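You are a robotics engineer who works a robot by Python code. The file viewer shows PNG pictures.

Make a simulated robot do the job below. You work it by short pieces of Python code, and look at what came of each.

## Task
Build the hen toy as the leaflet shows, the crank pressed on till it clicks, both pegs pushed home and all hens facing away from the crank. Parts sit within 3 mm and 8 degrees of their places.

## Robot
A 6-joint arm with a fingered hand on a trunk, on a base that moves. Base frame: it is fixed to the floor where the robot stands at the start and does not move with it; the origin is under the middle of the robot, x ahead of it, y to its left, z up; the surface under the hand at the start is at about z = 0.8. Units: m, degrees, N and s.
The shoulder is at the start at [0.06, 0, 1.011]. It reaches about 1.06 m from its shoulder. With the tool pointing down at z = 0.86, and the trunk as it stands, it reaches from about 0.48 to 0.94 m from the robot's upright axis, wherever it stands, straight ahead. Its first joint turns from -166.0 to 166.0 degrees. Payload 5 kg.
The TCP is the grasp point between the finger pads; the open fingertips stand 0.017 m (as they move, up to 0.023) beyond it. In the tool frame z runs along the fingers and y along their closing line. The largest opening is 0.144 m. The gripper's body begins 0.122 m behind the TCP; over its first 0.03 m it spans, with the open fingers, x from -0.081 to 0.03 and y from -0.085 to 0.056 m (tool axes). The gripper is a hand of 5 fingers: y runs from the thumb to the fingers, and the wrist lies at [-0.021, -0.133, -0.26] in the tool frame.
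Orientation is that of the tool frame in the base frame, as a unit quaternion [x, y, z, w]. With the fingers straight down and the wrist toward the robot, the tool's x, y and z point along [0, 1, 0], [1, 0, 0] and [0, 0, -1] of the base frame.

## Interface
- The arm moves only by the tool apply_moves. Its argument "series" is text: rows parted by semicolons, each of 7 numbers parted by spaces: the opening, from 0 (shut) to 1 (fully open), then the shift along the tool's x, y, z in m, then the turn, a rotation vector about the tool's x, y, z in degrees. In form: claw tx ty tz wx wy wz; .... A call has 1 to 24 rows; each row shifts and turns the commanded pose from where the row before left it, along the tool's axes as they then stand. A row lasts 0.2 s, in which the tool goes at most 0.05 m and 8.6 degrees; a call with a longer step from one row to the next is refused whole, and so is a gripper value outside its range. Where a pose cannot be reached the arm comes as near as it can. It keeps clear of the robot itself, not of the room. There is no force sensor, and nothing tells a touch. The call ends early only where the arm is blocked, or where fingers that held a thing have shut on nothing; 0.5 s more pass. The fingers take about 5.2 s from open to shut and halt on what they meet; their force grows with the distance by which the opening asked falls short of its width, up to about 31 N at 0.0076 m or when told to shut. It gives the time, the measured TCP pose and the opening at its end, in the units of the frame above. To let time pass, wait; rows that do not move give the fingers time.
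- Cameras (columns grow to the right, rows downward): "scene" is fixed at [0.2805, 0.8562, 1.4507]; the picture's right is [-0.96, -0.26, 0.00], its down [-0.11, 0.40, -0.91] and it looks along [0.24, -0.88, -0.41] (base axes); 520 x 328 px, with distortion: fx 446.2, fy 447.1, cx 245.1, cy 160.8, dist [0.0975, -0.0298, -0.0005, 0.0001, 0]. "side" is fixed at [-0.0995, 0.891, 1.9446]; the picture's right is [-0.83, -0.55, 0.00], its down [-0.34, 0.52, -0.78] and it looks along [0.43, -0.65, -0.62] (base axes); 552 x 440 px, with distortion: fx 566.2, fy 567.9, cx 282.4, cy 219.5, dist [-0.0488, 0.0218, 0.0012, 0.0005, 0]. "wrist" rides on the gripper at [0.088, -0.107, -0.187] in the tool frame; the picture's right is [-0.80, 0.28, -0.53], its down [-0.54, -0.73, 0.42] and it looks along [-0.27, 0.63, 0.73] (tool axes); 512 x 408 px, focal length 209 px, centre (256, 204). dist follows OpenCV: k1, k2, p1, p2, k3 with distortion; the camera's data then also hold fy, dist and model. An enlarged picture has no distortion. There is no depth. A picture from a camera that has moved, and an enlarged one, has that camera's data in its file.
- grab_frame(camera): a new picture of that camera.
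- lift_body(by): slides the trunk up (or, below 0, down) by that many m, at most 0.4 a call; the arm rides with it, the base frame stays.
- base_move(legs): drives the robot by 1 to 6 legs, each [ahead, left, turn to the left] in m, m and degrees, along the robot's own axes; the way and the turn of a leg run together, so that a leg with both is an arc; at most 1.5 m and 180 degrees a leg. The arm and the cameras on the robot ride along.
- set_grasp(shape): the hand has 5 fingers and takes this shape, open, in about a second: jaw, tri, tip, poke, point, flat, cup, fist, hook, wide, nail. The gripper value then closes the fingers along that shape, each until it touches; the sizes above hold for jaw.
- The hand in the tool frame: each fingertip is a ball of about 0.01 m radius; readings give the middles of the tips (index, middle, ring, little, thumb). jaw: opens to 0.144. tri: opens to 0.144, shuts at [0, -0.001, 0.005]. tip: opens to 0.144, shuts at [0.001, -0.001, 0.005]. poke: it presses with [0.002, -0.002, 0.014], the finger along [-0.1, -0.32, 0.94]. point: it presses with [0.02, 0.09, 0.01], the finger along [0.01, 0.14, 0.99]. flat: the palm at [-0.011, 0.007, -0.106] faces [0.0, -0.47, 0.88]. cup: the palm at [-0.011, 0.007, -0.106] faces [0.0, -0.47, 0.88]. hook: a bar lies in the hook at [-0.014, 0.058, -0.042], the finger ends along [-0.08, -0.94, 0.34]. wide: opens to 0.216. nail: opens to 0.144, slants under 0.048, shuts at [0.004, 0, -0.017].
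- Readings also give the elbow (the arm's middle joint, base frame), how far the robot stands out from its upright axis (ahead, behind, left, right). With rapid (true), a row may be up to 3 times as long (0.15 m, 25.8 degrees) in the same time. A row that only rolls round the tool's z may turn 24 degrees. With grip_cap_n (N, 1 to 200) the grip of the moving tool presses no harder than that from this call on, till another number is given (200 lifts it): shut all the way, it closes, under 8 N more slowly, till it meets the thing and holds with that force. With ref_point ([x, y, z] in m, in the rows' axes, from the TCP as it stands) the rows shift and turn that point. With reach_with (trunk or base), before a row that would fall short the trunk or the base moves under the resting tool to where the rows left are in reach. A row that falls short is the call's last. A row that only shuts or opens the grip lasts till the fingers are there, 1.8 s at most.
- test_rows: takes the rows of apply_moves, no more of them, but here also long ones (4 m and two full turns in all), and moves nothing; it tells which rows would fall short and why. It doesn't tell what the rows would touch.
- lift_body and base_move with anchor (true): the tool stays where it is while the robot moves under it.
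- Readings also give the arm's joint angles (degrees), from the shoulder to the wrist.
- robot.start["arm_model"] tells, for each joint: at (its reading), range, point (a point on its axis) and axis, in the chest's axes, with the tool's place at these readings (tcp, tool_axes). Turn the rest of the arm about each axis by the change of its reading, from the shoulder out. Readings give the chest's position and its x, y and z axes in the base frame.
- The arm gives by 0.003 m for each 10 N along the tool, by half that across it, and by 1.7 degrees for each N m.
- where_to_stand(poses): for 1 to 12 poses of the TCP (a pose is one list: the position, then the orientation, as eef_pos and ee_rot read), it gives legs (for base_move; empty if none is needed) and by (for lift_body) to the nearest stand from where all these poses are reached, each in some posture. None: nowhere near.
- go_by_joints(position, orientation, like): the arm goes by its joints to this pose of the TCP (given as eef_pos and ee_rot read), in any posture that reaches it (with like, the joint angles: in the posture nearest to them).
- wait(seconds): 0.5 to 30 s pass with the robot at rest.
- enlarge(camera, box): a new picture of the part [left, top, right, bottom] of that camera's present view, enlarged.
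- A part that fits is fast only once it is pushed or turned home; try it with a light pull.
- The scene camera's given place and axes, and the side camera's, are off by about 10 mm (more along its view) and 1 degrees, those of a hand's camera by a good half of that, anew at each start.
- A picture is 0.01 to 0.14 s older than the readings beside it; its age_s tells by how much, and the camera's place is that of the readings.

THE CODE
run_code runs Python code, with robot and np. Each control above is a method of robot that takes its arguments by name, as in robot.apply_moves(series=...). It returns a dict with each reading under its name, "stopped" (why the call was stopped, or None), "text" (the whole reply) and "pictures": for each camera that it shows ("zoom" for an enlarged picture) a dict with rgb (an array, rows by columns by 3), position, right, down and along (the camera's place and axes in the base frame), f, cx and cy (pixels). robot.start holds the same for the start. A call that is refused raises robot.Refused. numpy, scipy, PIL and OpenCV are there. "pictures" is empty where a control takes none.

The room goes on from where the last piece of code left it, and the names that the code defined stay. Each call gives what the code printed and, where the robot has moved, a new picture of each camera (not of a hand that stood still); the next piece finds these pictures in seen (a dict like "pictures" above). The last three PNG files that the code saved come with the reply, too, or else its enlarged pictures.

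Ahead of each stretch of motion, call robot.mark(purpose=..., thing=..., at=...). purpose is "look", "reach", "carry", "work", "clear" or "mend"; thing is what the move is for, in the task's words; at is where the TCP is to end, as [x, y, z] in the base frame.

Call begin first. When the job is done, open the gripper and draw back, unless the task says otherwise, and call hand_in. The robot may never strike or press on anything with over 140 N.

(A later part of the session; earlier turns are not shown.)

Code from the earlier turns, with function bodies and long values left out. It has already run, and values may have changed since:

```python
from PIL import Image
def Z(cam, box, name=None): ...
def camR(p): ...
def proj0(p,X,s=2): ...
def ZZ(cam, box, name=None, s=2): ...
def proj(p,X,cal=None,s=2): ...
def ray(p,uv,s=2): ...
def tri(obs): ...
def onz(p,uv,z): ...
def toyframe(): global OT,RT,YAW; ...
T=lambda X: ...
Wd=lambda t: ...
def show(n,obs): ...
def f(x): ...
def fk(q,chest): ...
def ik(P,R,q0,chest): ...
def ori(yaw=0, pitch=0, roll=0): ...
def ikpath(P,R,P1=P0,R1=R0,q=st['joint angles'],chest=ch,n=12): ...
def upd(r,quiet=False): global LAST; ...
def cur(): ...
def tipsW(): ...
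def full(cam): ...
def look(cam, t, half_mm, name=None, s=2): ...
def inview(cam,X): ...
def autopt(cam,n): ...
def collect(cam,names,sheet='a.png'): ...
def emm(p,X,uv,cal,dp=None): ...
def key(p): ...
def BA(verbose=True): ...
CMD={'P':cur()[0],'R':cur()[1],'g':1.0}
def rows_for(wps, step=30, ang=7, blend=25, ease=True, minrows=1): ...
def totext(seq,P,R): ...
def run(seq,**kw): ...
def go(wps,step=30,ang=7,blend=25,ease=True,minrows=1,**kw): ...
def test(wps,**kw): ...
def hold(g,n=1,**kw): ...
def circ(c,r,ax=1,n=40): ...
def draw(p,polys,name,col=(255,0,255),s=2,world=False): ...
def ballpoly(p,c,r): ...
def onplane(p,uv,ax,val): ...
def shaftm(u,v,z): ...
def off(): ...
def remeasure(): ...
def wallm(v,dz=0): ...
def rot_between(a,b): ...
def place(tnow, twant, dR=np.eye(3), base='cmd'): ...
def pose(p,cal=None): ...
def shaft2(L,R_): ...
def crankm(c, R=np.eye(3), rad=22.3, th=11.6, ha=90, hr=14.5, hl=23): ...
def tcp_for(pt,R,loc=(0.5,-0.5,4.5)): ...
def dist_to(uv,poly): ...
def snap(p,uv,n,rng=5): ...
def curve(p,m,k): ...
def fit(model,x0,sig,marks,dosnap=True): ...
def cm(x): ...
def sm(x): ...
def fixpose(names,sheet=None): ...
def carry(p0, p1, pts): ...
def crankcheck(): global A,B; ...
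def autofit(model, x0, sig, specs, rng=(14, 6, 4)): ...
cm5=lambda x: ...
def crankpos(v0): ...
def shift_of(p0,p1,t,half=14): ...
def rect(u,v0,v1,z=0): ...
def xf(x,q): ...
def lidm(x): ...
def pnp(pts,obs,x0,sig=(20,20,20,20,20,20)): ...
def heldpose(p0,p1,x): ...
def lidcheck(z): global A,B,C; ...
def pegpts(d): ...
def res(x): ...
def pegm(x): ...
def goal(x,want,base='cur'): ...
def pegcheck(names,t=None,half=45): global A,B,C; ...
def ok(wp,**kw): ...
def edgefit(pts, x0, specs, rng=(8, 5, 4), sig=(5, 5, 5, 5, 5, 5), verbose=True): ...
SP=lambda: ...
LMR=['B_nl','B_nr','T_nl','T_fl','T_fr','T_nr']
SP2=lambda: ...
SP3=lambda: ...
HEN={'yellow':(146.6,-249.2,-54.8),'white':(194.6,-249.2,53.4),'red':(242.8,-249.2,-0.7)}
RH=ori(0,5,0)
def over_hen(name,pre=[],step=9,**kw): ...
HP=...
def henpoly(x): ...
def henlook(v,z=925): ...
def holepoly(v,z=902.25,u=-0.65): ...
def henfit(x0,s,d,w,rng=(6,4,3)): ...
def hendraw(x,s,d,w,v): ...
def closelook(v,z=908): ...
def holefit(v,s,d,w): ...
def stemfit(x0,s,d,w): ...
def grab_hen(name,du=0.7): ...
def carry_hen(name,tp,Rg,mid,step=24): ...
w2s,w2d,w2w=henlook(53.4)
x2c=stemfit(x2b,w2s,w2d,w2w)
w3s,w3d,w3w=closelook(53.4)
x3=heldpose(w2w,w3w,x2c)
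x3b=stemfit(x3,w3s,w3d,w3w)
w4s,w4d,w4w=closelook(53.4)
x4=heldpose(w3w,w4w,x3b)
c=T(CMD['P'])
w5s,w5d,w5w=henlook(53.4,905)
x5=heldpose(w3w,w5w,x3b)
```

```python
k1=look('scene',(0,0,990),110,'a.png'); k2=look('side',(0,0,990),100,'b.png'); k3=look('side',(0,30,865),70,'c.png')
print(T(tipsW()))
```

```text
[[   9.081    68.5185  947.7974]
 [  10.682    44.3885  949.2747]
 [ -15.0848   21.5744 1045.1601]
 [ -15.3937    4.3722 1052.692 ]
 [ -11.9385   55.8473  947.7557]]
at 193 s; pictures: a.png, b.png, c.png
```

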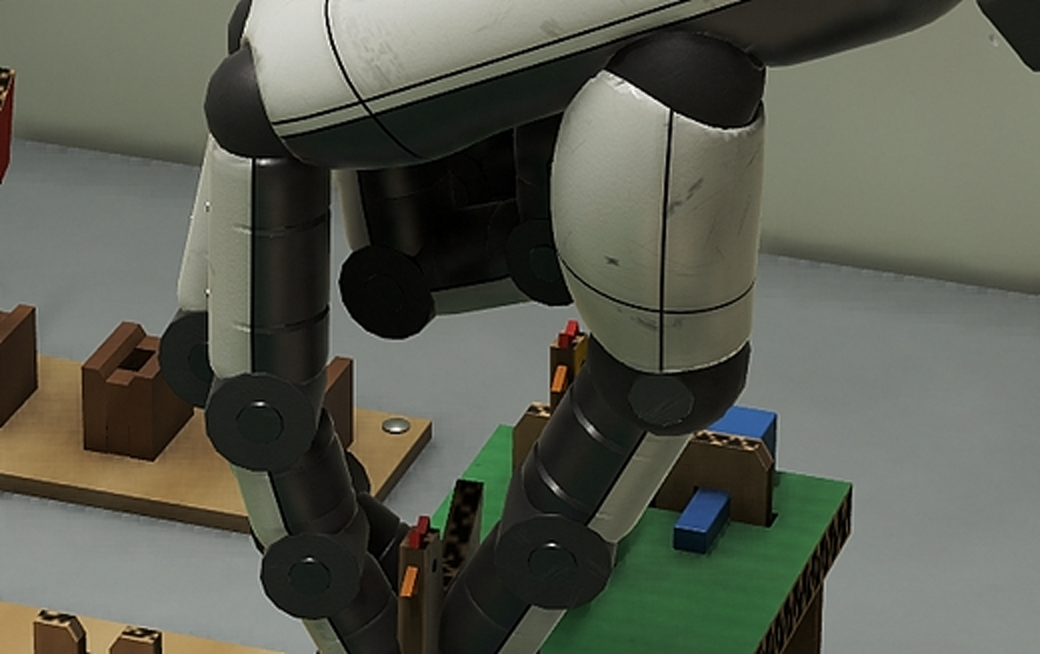

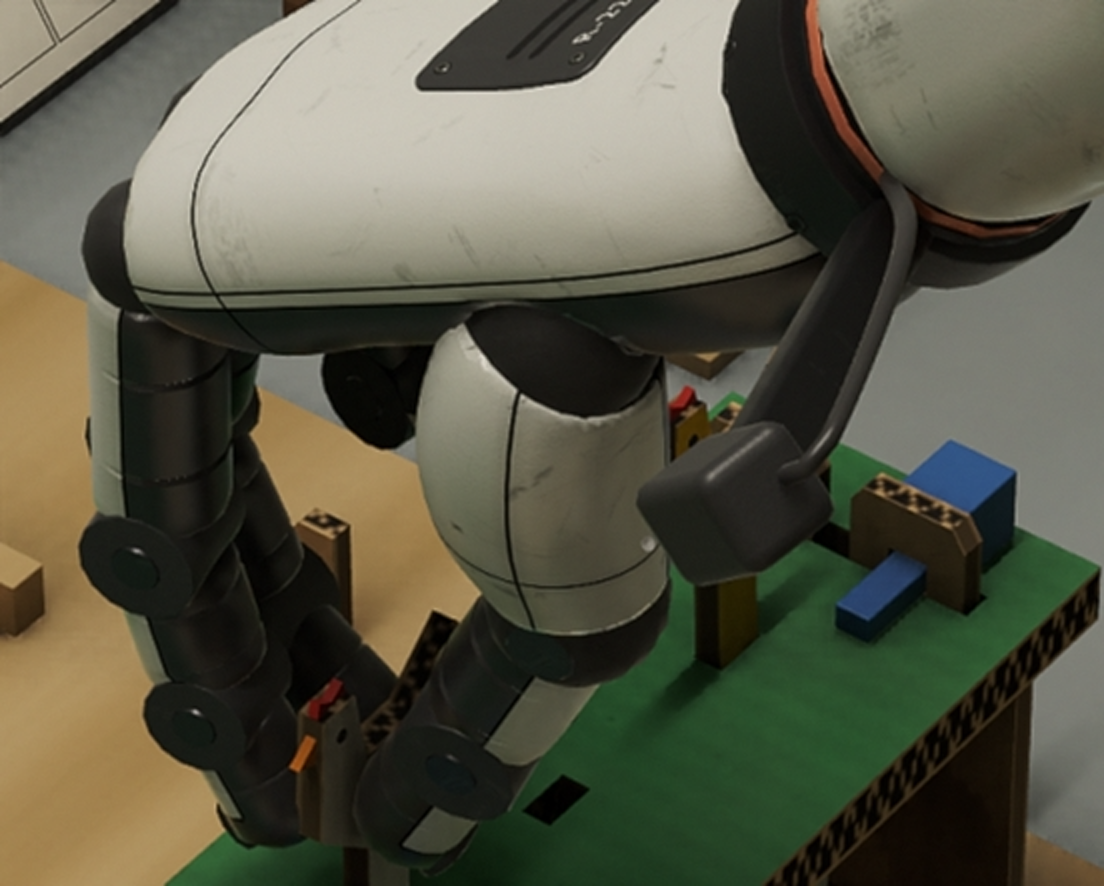

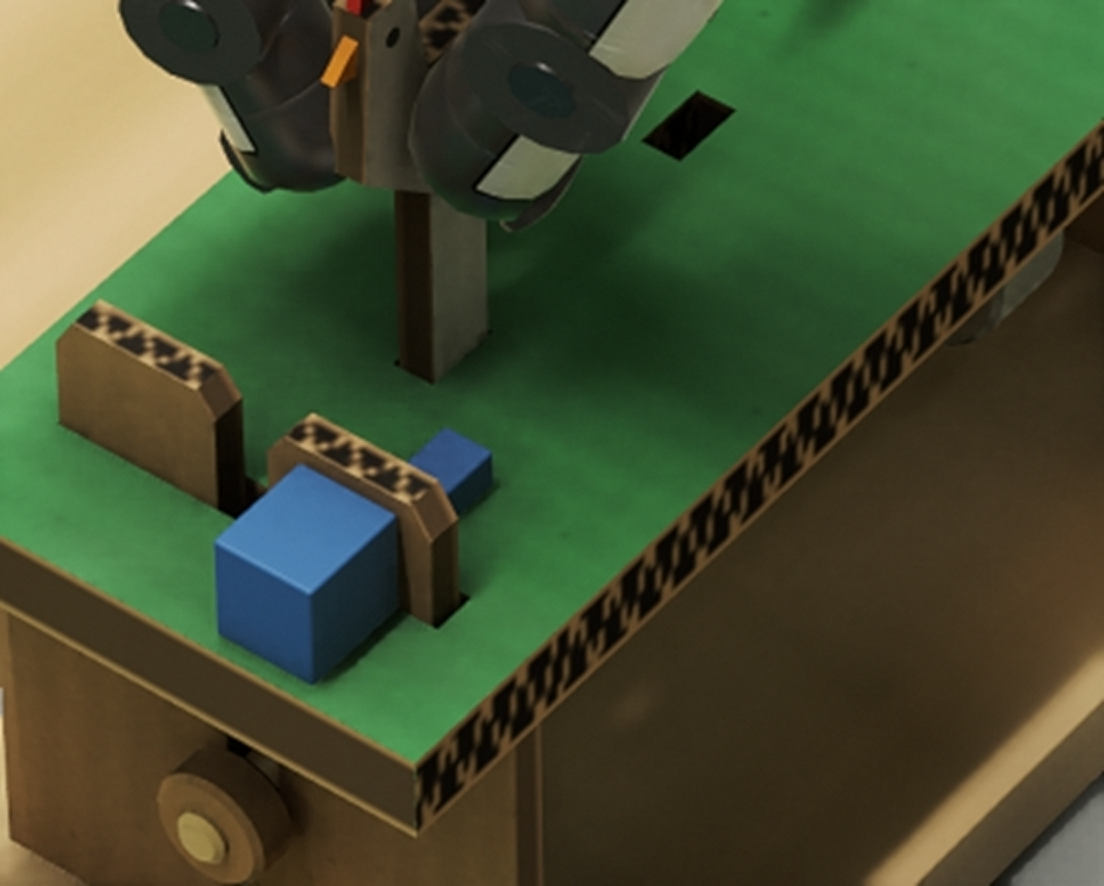

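```python
show('ring knuckle',[(k1,(386,293)),(k2,(368,393))])
c=T(CMD['P'])
robot.mark(purpose='clear',thing='white hen',at=Wd(c+[0,0,58]).tolist())
hold(0.13,1)
w6s,w6d,w6w=henlook(53.4,905); fixpose(LMR)
x6=heldpose(w3w,w6w,x3b); print(x6); hendraw(x5,w6s,w6d,w6w,53.4)
```

```text
ring knuckle [  21.1   25.  1007.1] [1.2, 1.4]
t 194.9 stopped None TCP [ -0.9  55.8 949.7] ypr [ 2.8  5.3 -0.9] gap 0.0183 q [2.0, -22.5, 0.0, 111.9, -15.0, 56.5, -16.3] chest 0.8118
  tips [[12.4, 18.8, 5.8], [-12.0, 19.3, 5.9], [-35.4, -11.1, -81.2], [-51.3, -11.5, -89.9], [0.3, -20.0, 3.4]]
  off cmd [ 0.9  1.1 -1.5] [-0.27  0.25 -0.02]
pose fix ['B_nl', 'B_nr', 'T_nl', 'T_fl'] [-1.03  0.61  0.65  0.15 -0.03 -0.06] res [ 0.2 -0.  -0.1  0.4 -0.5 -0.1  0.3 -0.4]
[  0.4056  53.2181 868.3664  -0.5947  -0.7209   1.3073]
at 195 s; pictures: scene, wrist, side, a.png, b.png, c.png
```

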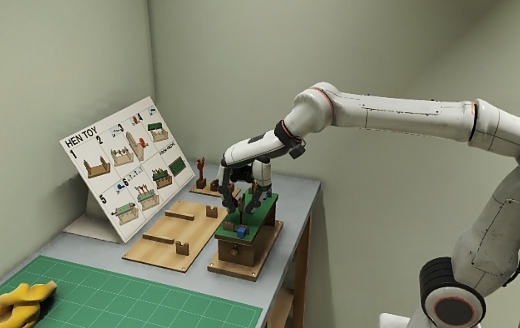

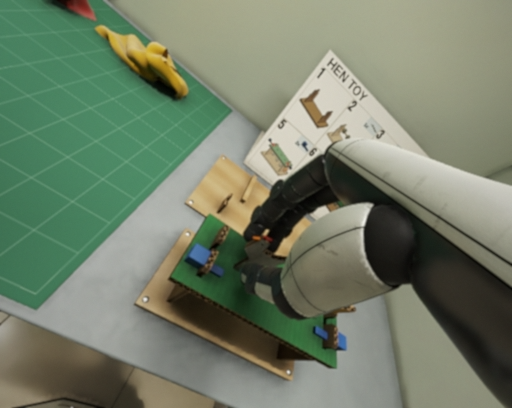

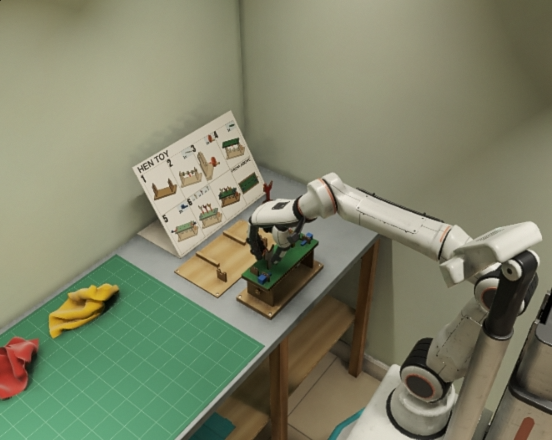

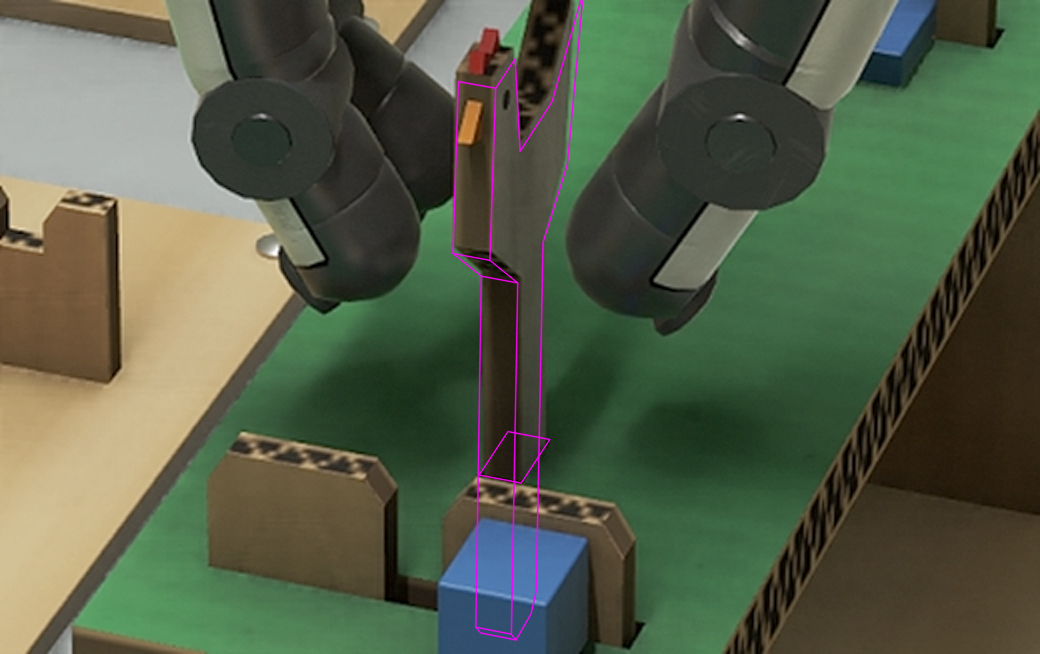

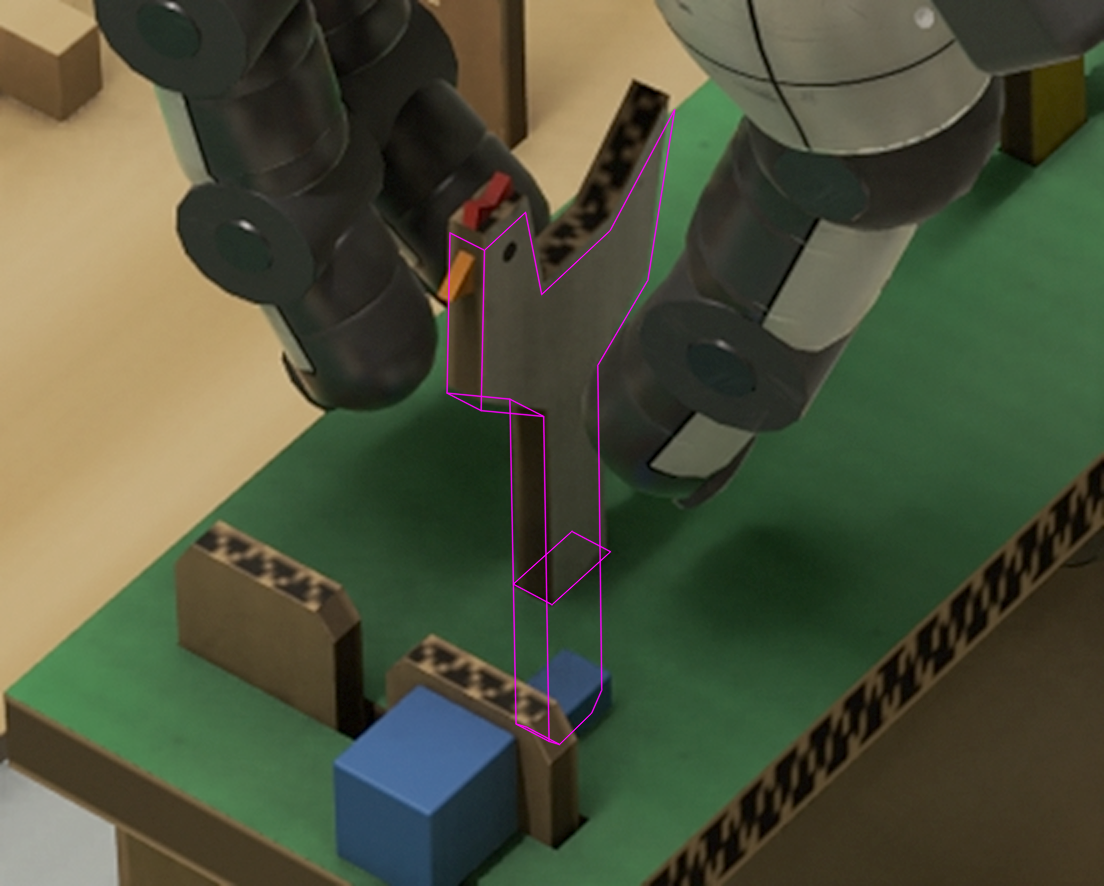

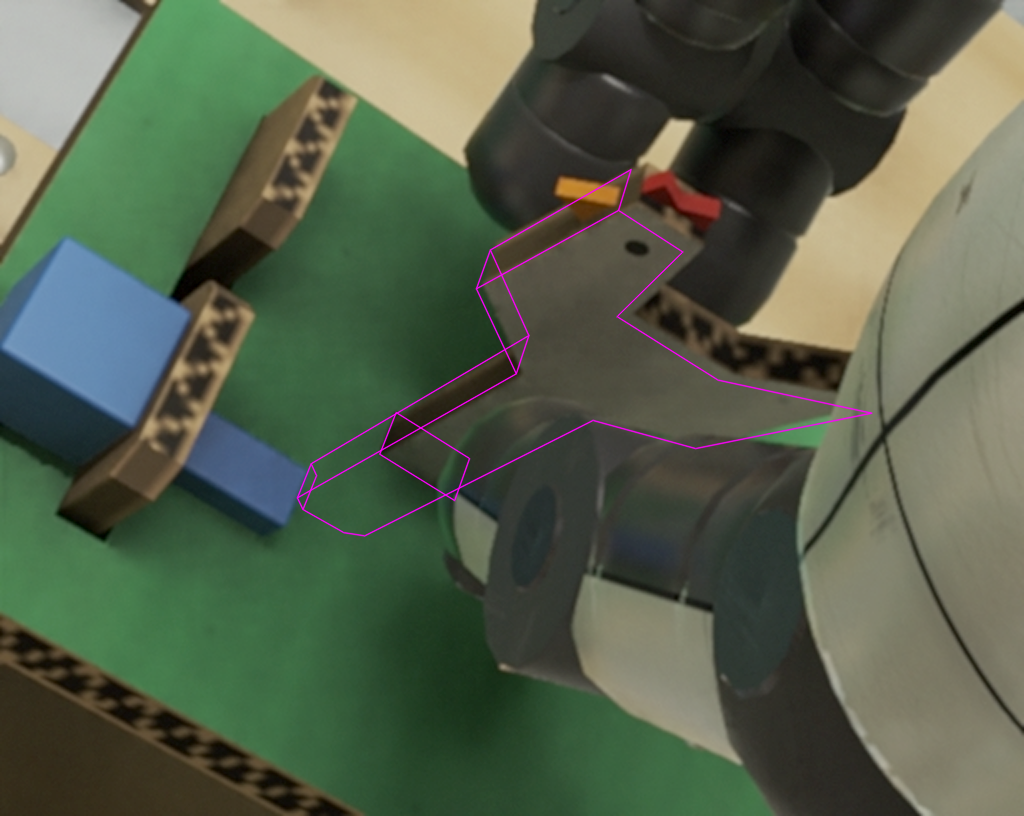

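```python
c=T(CMD['P'])
wp=[(c+[1,0,12],None,None),(c+[1.5,0,59],None,None)]
if ok(wp,step=13,blend=5):
    go(wp,step=13,blend=5)
    g=over_hen('red',pre=[(c+[35,-18,72],None,0.13),(np.array([170,-165,1005.]),RH,0.13)],step=22)
r0s=look('scene',(243,-249,905),80,'a.png'); r0w=look('wrist',(243,-249,890),75,'b.png'); r0d=look('side',(0,0,915),110,'c.png')
print(T(tipsW()[[0,1,4]]))
```

```text
every row is in reach
t 196.5 stopped None TCP [   0.3   56.3 1008.6] ypr [ 2.8  5.3 -0.9] gap 0.0183 q [1.9, -20.7, 0.0, 102.2, -18.0, 66.0, -19.2] chest 0.8118
  tips [[12.4, 18.8, 5.8], [-12.0, 19.3, 5.9], [-36.0, -10.7, -77.5], [-50.4, -12.2, -87.8], [0.3, -20.0, 3.4]]
  off cmd [ 0.6  1.6 -1.6] [-0.27  0.25 -0.02]
every row is in reach
t 201.2 stopped None TCP [ 241.9 -246.4  931.7] ypr [0.  5.5 0.2] gap 0.0183 q [31.5, 32.0, 0.0, 51.1, 2.2, 70.4, -52.1] chest 0.8114
  tips [[12.4, 18.8, 5.8], [-12.0, 19.3, 5.9], [-36.0, -10.7, -77.5], [-50.4, -12.2, -87.8], [0.3, -20.0, 3.4]]
  off cmd [ 0.3  2.5 -2.1] [-0.51  0.18 -0.05]
[[ 261.1967 -233.962   927.7687]
 [ 261.732  -258.3611  927.6442]
 [ 222.3594 -246.1026  926.3966]]
at 201 s; pictures: scene, wrist, side, a.png, b.png, c.png
```

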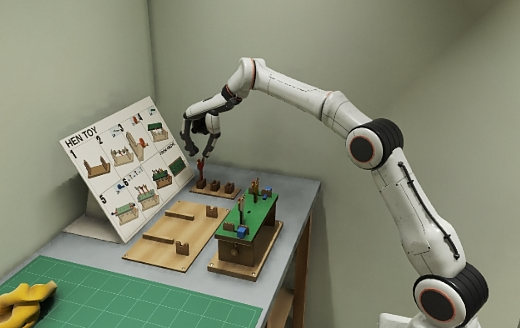

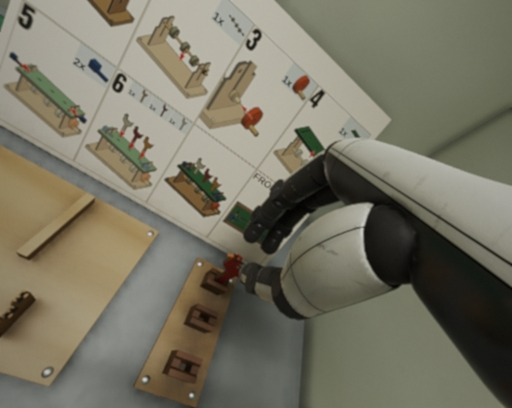

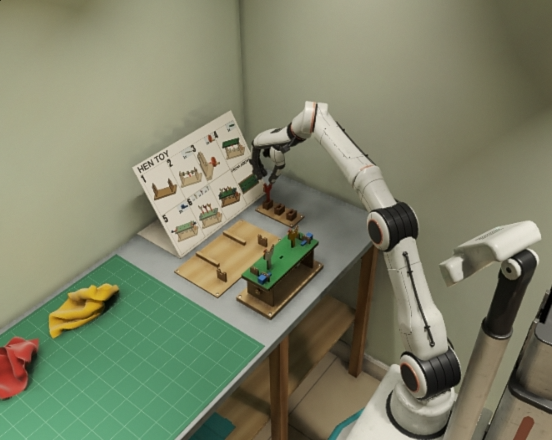

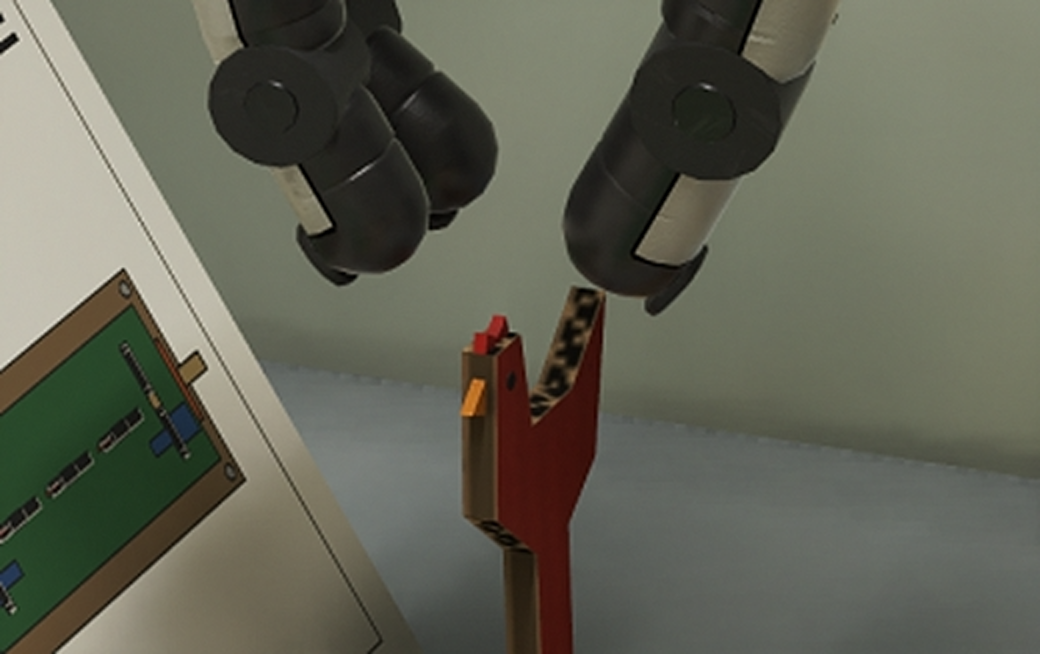

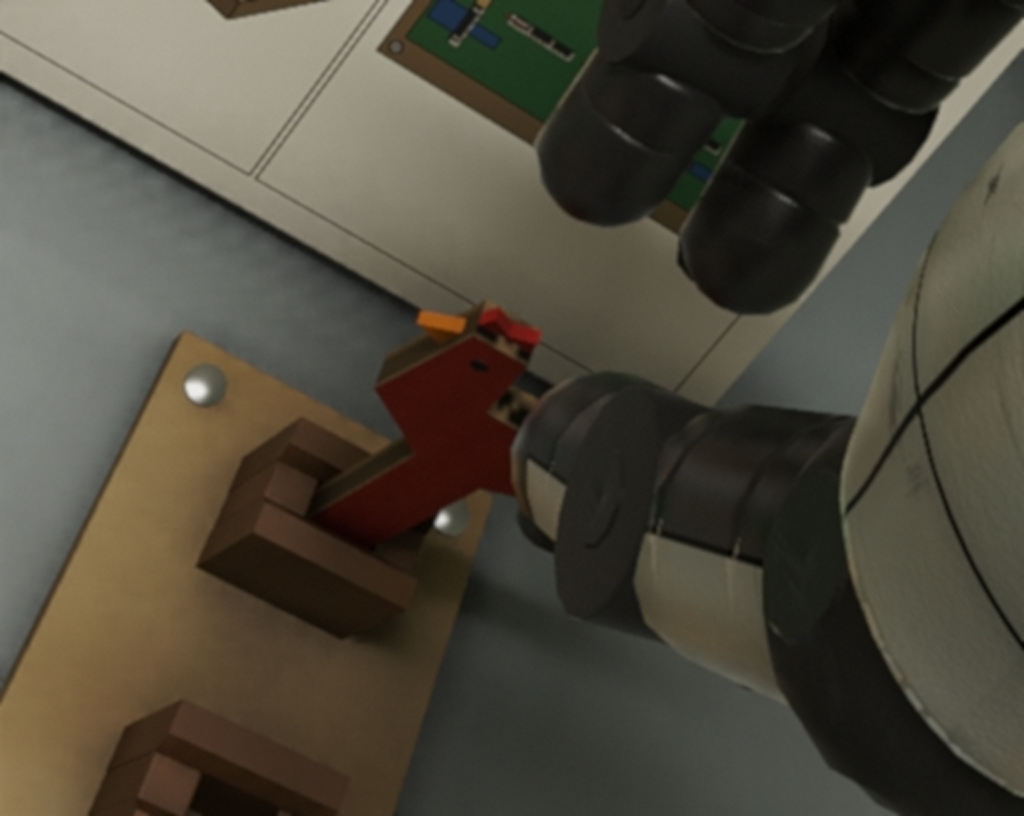

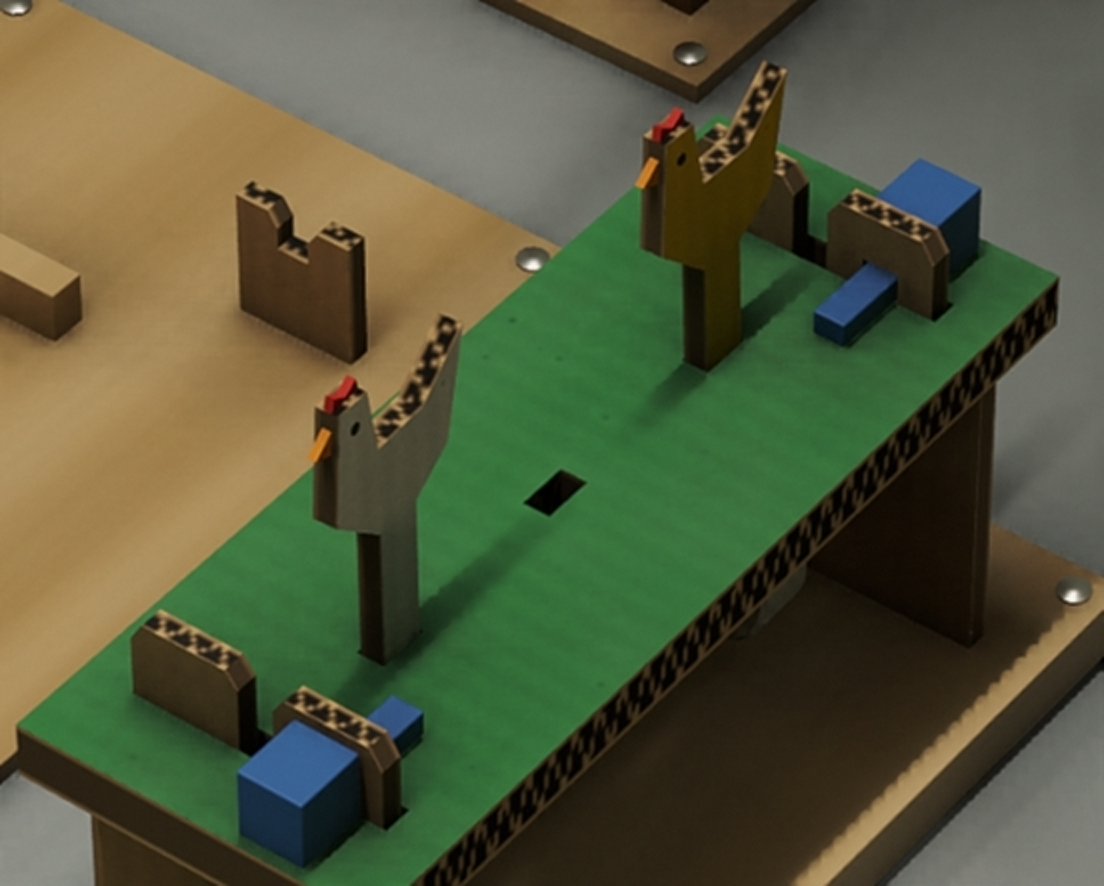

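```python
lf=ZZ('wrist',[70,85,240,220],'a.png',2)
def placed(v,z0,ry=0,n=None):
    s=look('scene',(0,v,935),75,'t1.png'); d=look('side',(0,v,935),60,'t2.png'); f=(902-z0+4)/62
    x=edgefit(HP,[-0.5-(896-z0)*np.radians(ry),v,z0,0,ry,0],[(s,[('a','A',f,.95),('b','B',f,.95),('c','C',f,.95),'KA','LB',('K','M',.1,.5),'MN']),(d,[('a','A',f,.95),('b','B',f,.9),('c','C',f,.95),('K','M',.1,.5),'MO','OP','PQ','RS','SC'])],rng=(8,5,3),sig=(3,3,3,3,3,3))
    if n: draw(d,henpoly(x),n)
    return x
xW=placed(53.4,875,0.3,'b.png'); xY=placed(-54.8,866.3,2.4,'c.png')
Image.open('a.png').save('a.png'); Image.open('b.png').save('b.png'); Image.open('c.png').save('c.png')
```

```text
edge pose [ -1.54  54.04 873.68   0.62   1.1    2.22] sd [0.37 0.54 0.31 0.45 0.3  0.36]
{'sc:aA': 0.9, 'sc:bB': -0.8, 'sc:cC': 0.4, 'sc:KA': 0.2, 'sc:LB': 0.6, 'sc:KM': 0.8, 'sc:MN': -0.2, 'si:aA': -0.1, 'si:bB': -0.6, 'si:cC': 1.1, 'si:KM': -1.4, 'si:MO': -0.4, 'si:OP': -2.9, 'si:PQ': -0.9, 'si:RS': 0.1, 'si:SC': 0.4}
edge pose [ -1.83 -54.03 864.97   1.56   2.61  -0.25] sd [0.45 0.72 0.34 0.54 0.38 0.42]
{'sc:aA': -0.7, 'sc:bB': 0.2, 'sc:cC': 1.4, 'sc:KA': 1.3, 'sc:LB': -0.5, 'sc:KM': 0.7, 'sc:MN': -0.2, 'si:aA': -0.7, 'si:bB': -0.7, 'si:cC': 1.3, 'si:KM': 0.1, 'si:MO': -0.8, 'si:OP': -0.7, 'si:PQ': -1.3, 'si:RS': -0.2, 'si:SC': 0.3}
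at 201 s; pictures: a.png, b.png, c.png
```

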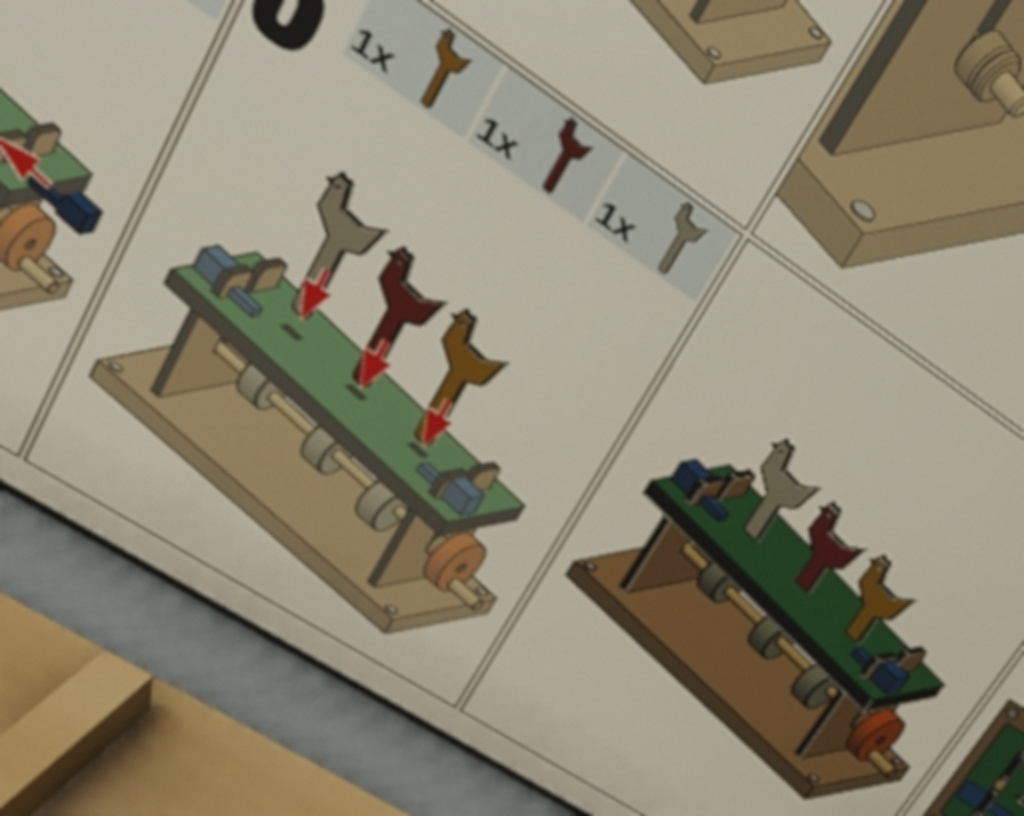

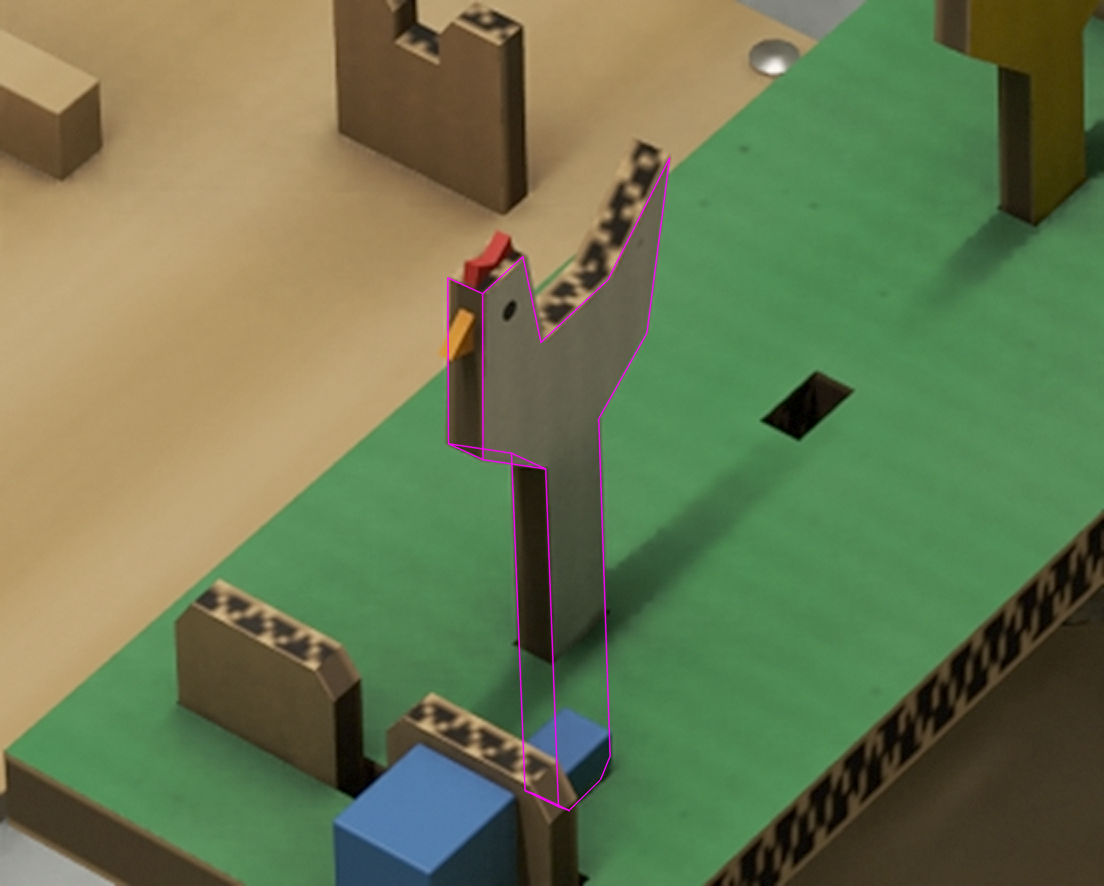

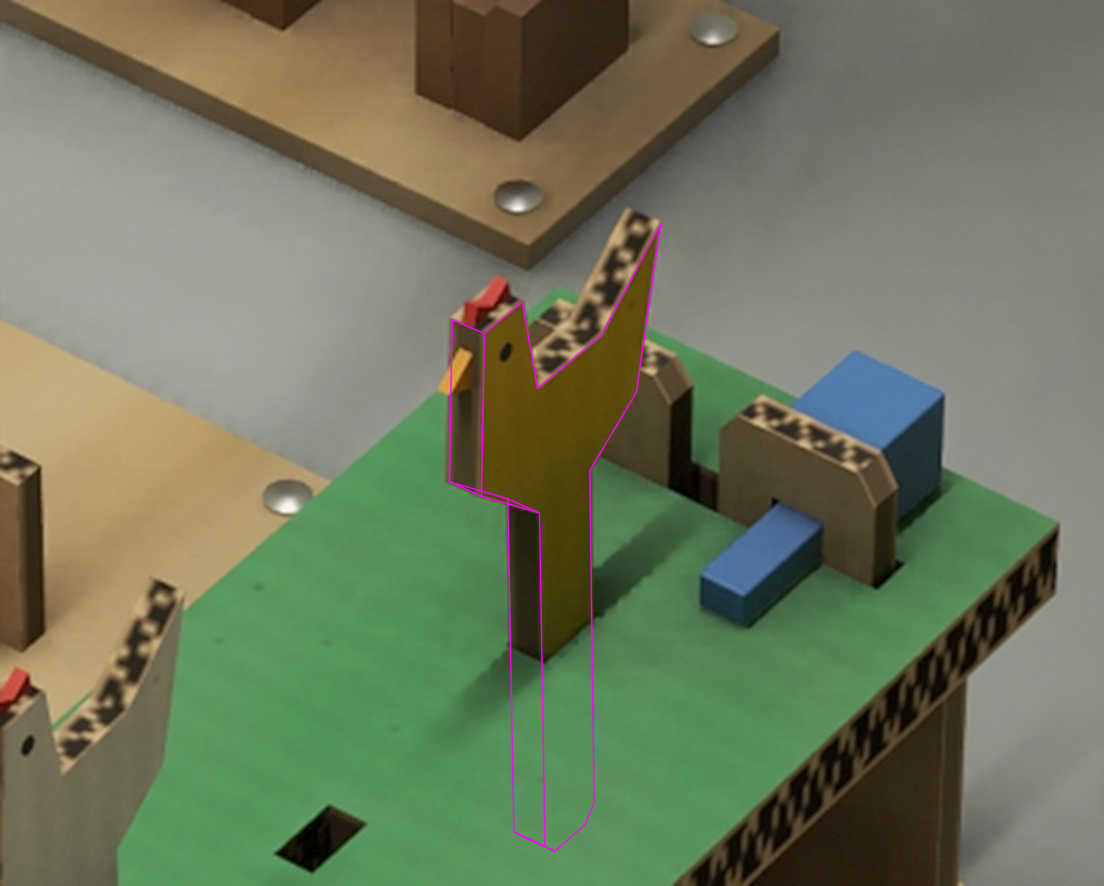

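```python
HEN['red']=(242.8,-250.0,-0.7)
grab_hen('red',du=0.3)
r0s=look('scene',(243,-249,870),80,'a.png'); r0d=look('side',(243,-249,870),60,'b.png'); r0w=look('wrist',(243,-249,865),75,'c.png')
fixpose(['H_nl','H_nr','H_fl','T_nr','T_fr'])
xr0=edgefit(HP,[242.8,-249.4,806.8,0,0,0],[(r0s,[('a','A',.45,.9),('b','B',.45,.9),('c','C',.45,.8),'KA','LB',('K','M',.1,.5),'MN']),(r0d,[('a','A',.45,.9),('b','B',.45,.9),('c','C',.45,.65),('K','M',.1,.5),'MO','OP']),(r0w,[('a','A',.45,.8),('b','B',.45,.7),('K','M',.1,.6),'MO',('K','A',.1,.65),('O','P',.1,.6)])],rng=(6,4,3),sig=(2,2,.5,1,1,1.5))
for p,n in ((r0s,'a.png'),(r0d,'b.png'),(r0w,'c.png')): draw(p,henpoly(xr0),n)
```

```text
d [  1.0544  -3.0168 -43.4906]
t 203.7 stopped None TCP [ 243.  -250.3  887.3] ypr [0.1 5.6 0.1] gap 0.0156 q [31.7, 30.9, 0.0, 58.9, 6.5, 62.8, -53.0] chest 0.8114
  tips [[12.3, 16.9, 6.6], [-12.0, 17.9, 6.0], [-34.8, -10.4, -78.2], [-51.1, -11.8, -88.1], [-0.2, -18.6, 4.5]]
  off cmd [ 0.3  1.6 -3. ] [-0.59  0.1  -0.05]
[[ 260.4419 -238.0104  882.3983]
 [ 261.405  -262.3105  883.0534]
 [ 224.9197 -250.5467  881.0085]]
t 205.2 stopped None TCP [ 243.  -250.4  887.2] ypr [0.  5.5 0.2] gap 0.0029 q [31.7, 30.9, 0.0, 58.9, 6.4, 62.9, -53.0] chest 0.8114
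  tips [[11.6, 8.5, 6.1], [-12.7, 10.0, 4.9], [-35.2, -9.8, -86.9], [-50.9, -10.0, -95.2], [0.4, -14.2, 4.9]]
  off cmd [ 0.3  1.5 -3.1] [-0.51  0.18 -0.05]
[[ 252.0318 -238.8111  881.9789]
 [ 253.4376 -263.1134  883.2447]
 [ 229.3343 -250.0342  880.9606]]
pose fix ['H_nl', 'H_fl', 'T_nr', 'T_fr'] [ 0.86  1.02 -0.73  0.12 -0.1  -0.15] res [-1.6 -1.  -0.  -0.7 -0.2  0.3  1.4  1.6]
edge pose [ 241.66 -250.34  807.48   -0.45    0.56    3.51] sd [0.55 0.7  0.33 0.54 0.44 0.83]
{'sc:aA': -0.0, 'sc:bB': 0.0, 'sc:cC': -0.9, 'sc:KA': 1.7, 'sc:LB': 0.1, 'sc:KM': 0.2, 'sc:MN': 0.9, 'si:aA': -0.5, 'si:bB': 1.1, 'si:cC': 0.1, 'si:KM': 0.1, 'si:MO': -0.1, 'si:OP': 0.7, 'wr:aA': 0.4, 'wr:bB': 0.2, 'wr:KM': -0.1, 'wr:MO': -2.0, 'wr:KA': 0.7, 'wr:OP': 1.8}
at 205 s; pictures: scene, wrist, side, a.png, b.png, c.png
```

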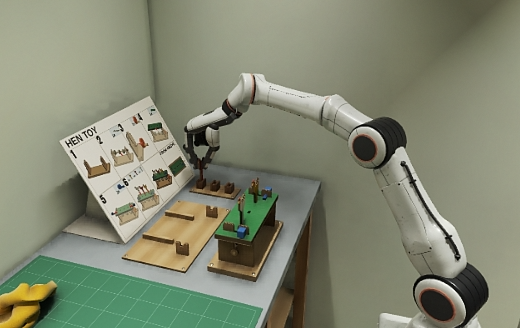

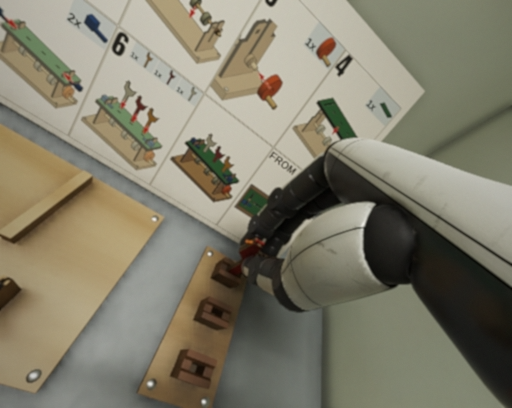

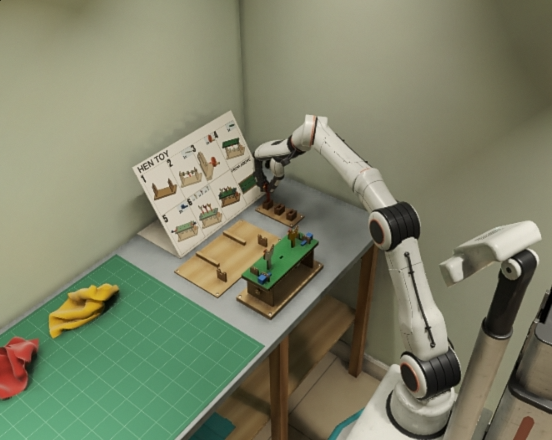

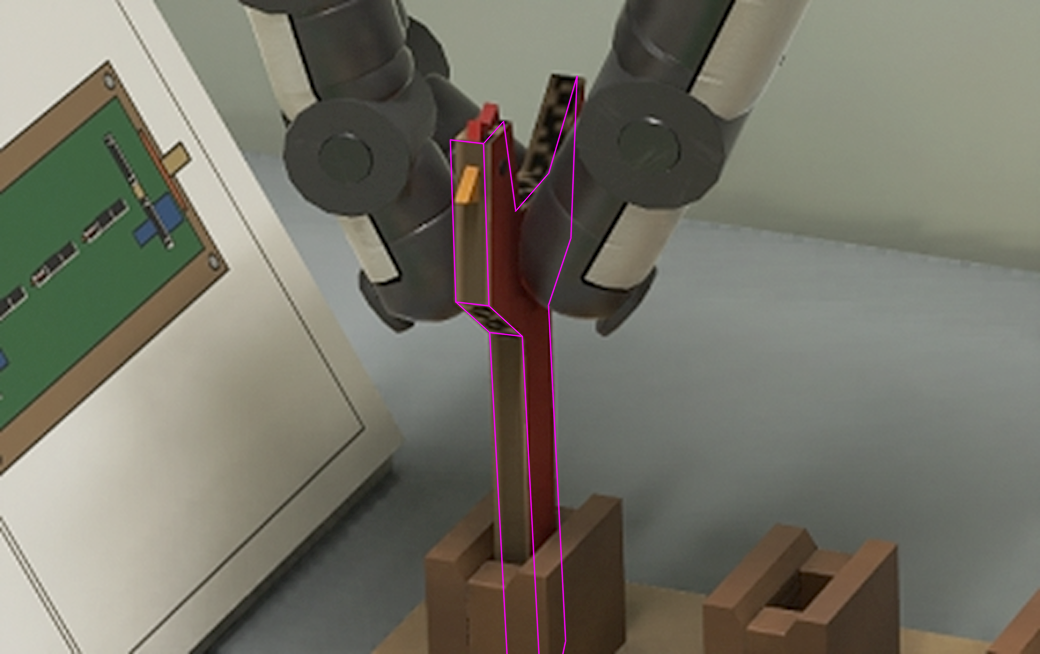

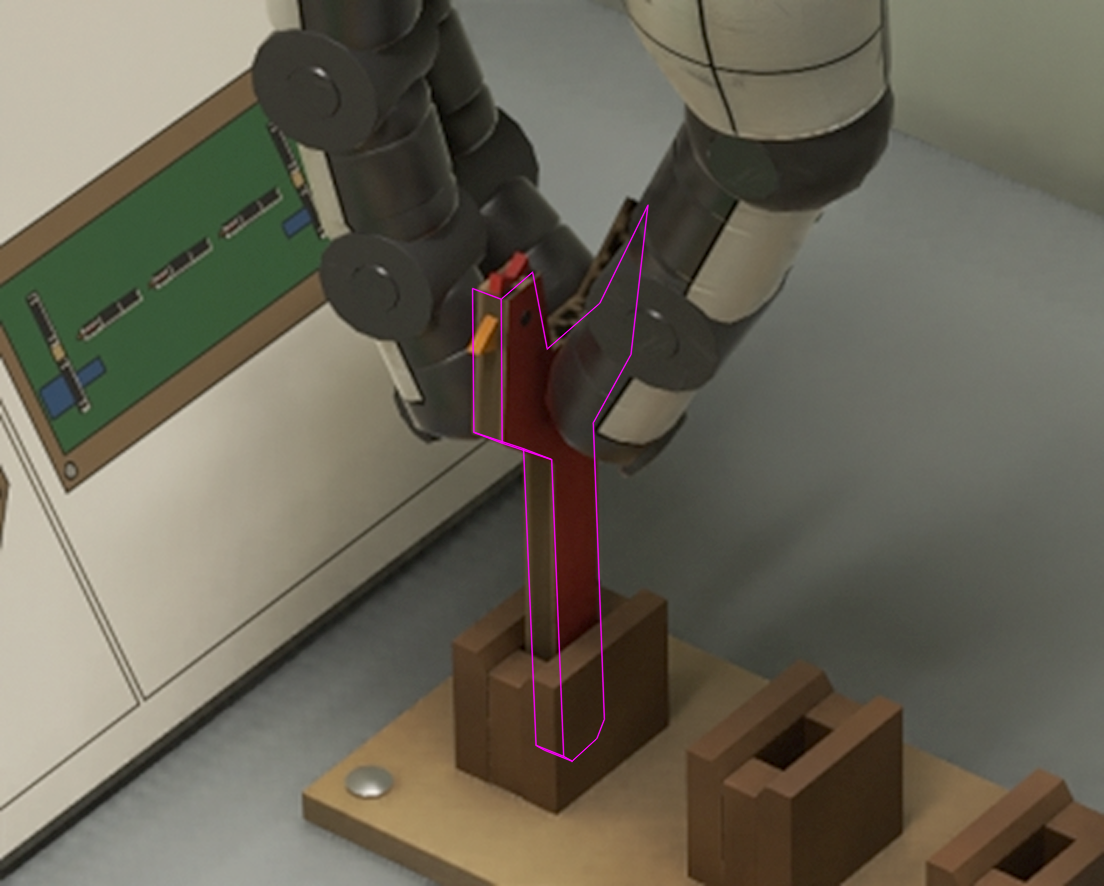

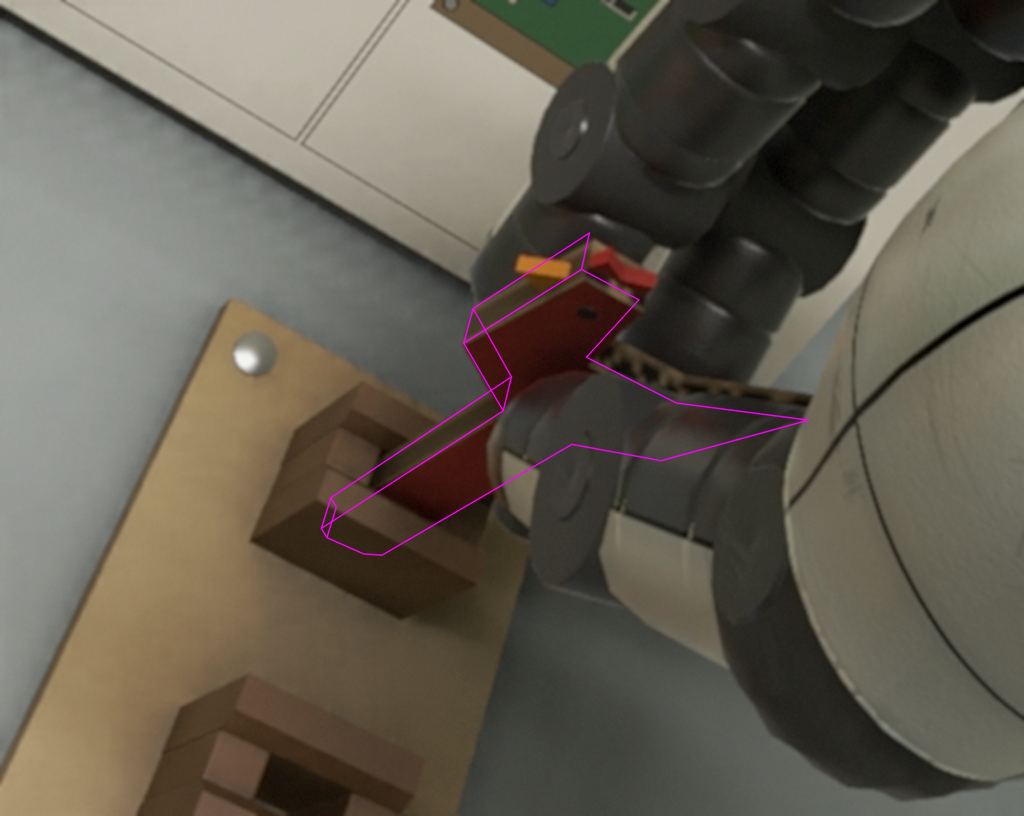

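```python
xr0[5]=2.8
tp,Rg=goal(xr0,np.array([-0.8,-0.7,911.0,0,0,0.]),'cmd'); print(tp, off())
c=T(CMD['P'])
carry_hen('red',tp,Rg,[(c+[-55,75,120],None,None),(tp+[55,-8,28],Rg,None)],step=23)
r2s,r2d,r2w=henlook(-0.7); fixpose(LMR)
x2=heldpose(r0w,r2w,xr0); print(x2); hendraw(x2,r2s,r2d,r2w,-0.7)
```

```text
[ -0.6213  -2.9821 993.8294] [ 0.2639  1.4796 -3.1173]
24 every row is in reach
t 211.3 stopped None TCP [ -1.2  -0.8 991.1] ypr [-2.9  5.7  0.7] gap 0.0035 q [11.3, -21.7, 0.0, 105.5, -12.3, 63.0, -23.0] chest 0.8106
  tips [[11.6, 8.5, 6.1], [-12.7, 10.0, 4.9], [-35.1, -5.3, -92.9], [-53.3, -7.6, -100.2], [-0.1, -13.7, 1.9]]
  off cmd [-0.6  2.2 -2.7] [-0.18  0.25  0.06]
pose fix ['B_nl', 'B_nr', 'T_nl', 'T_fl'] [-0.32 -0.03 -0.47  0.08 -0.02 -0.07] res [ 0.   0.6 -0.6 -0.3 -0.   0.1  0.5 -0.2]
[ -2.7448  -1.2153 910.8185  -0.0407   0.5035  -0.0656]
at 211 s; pictures: scene, wrist, side, a.png, b.png, c.png
```

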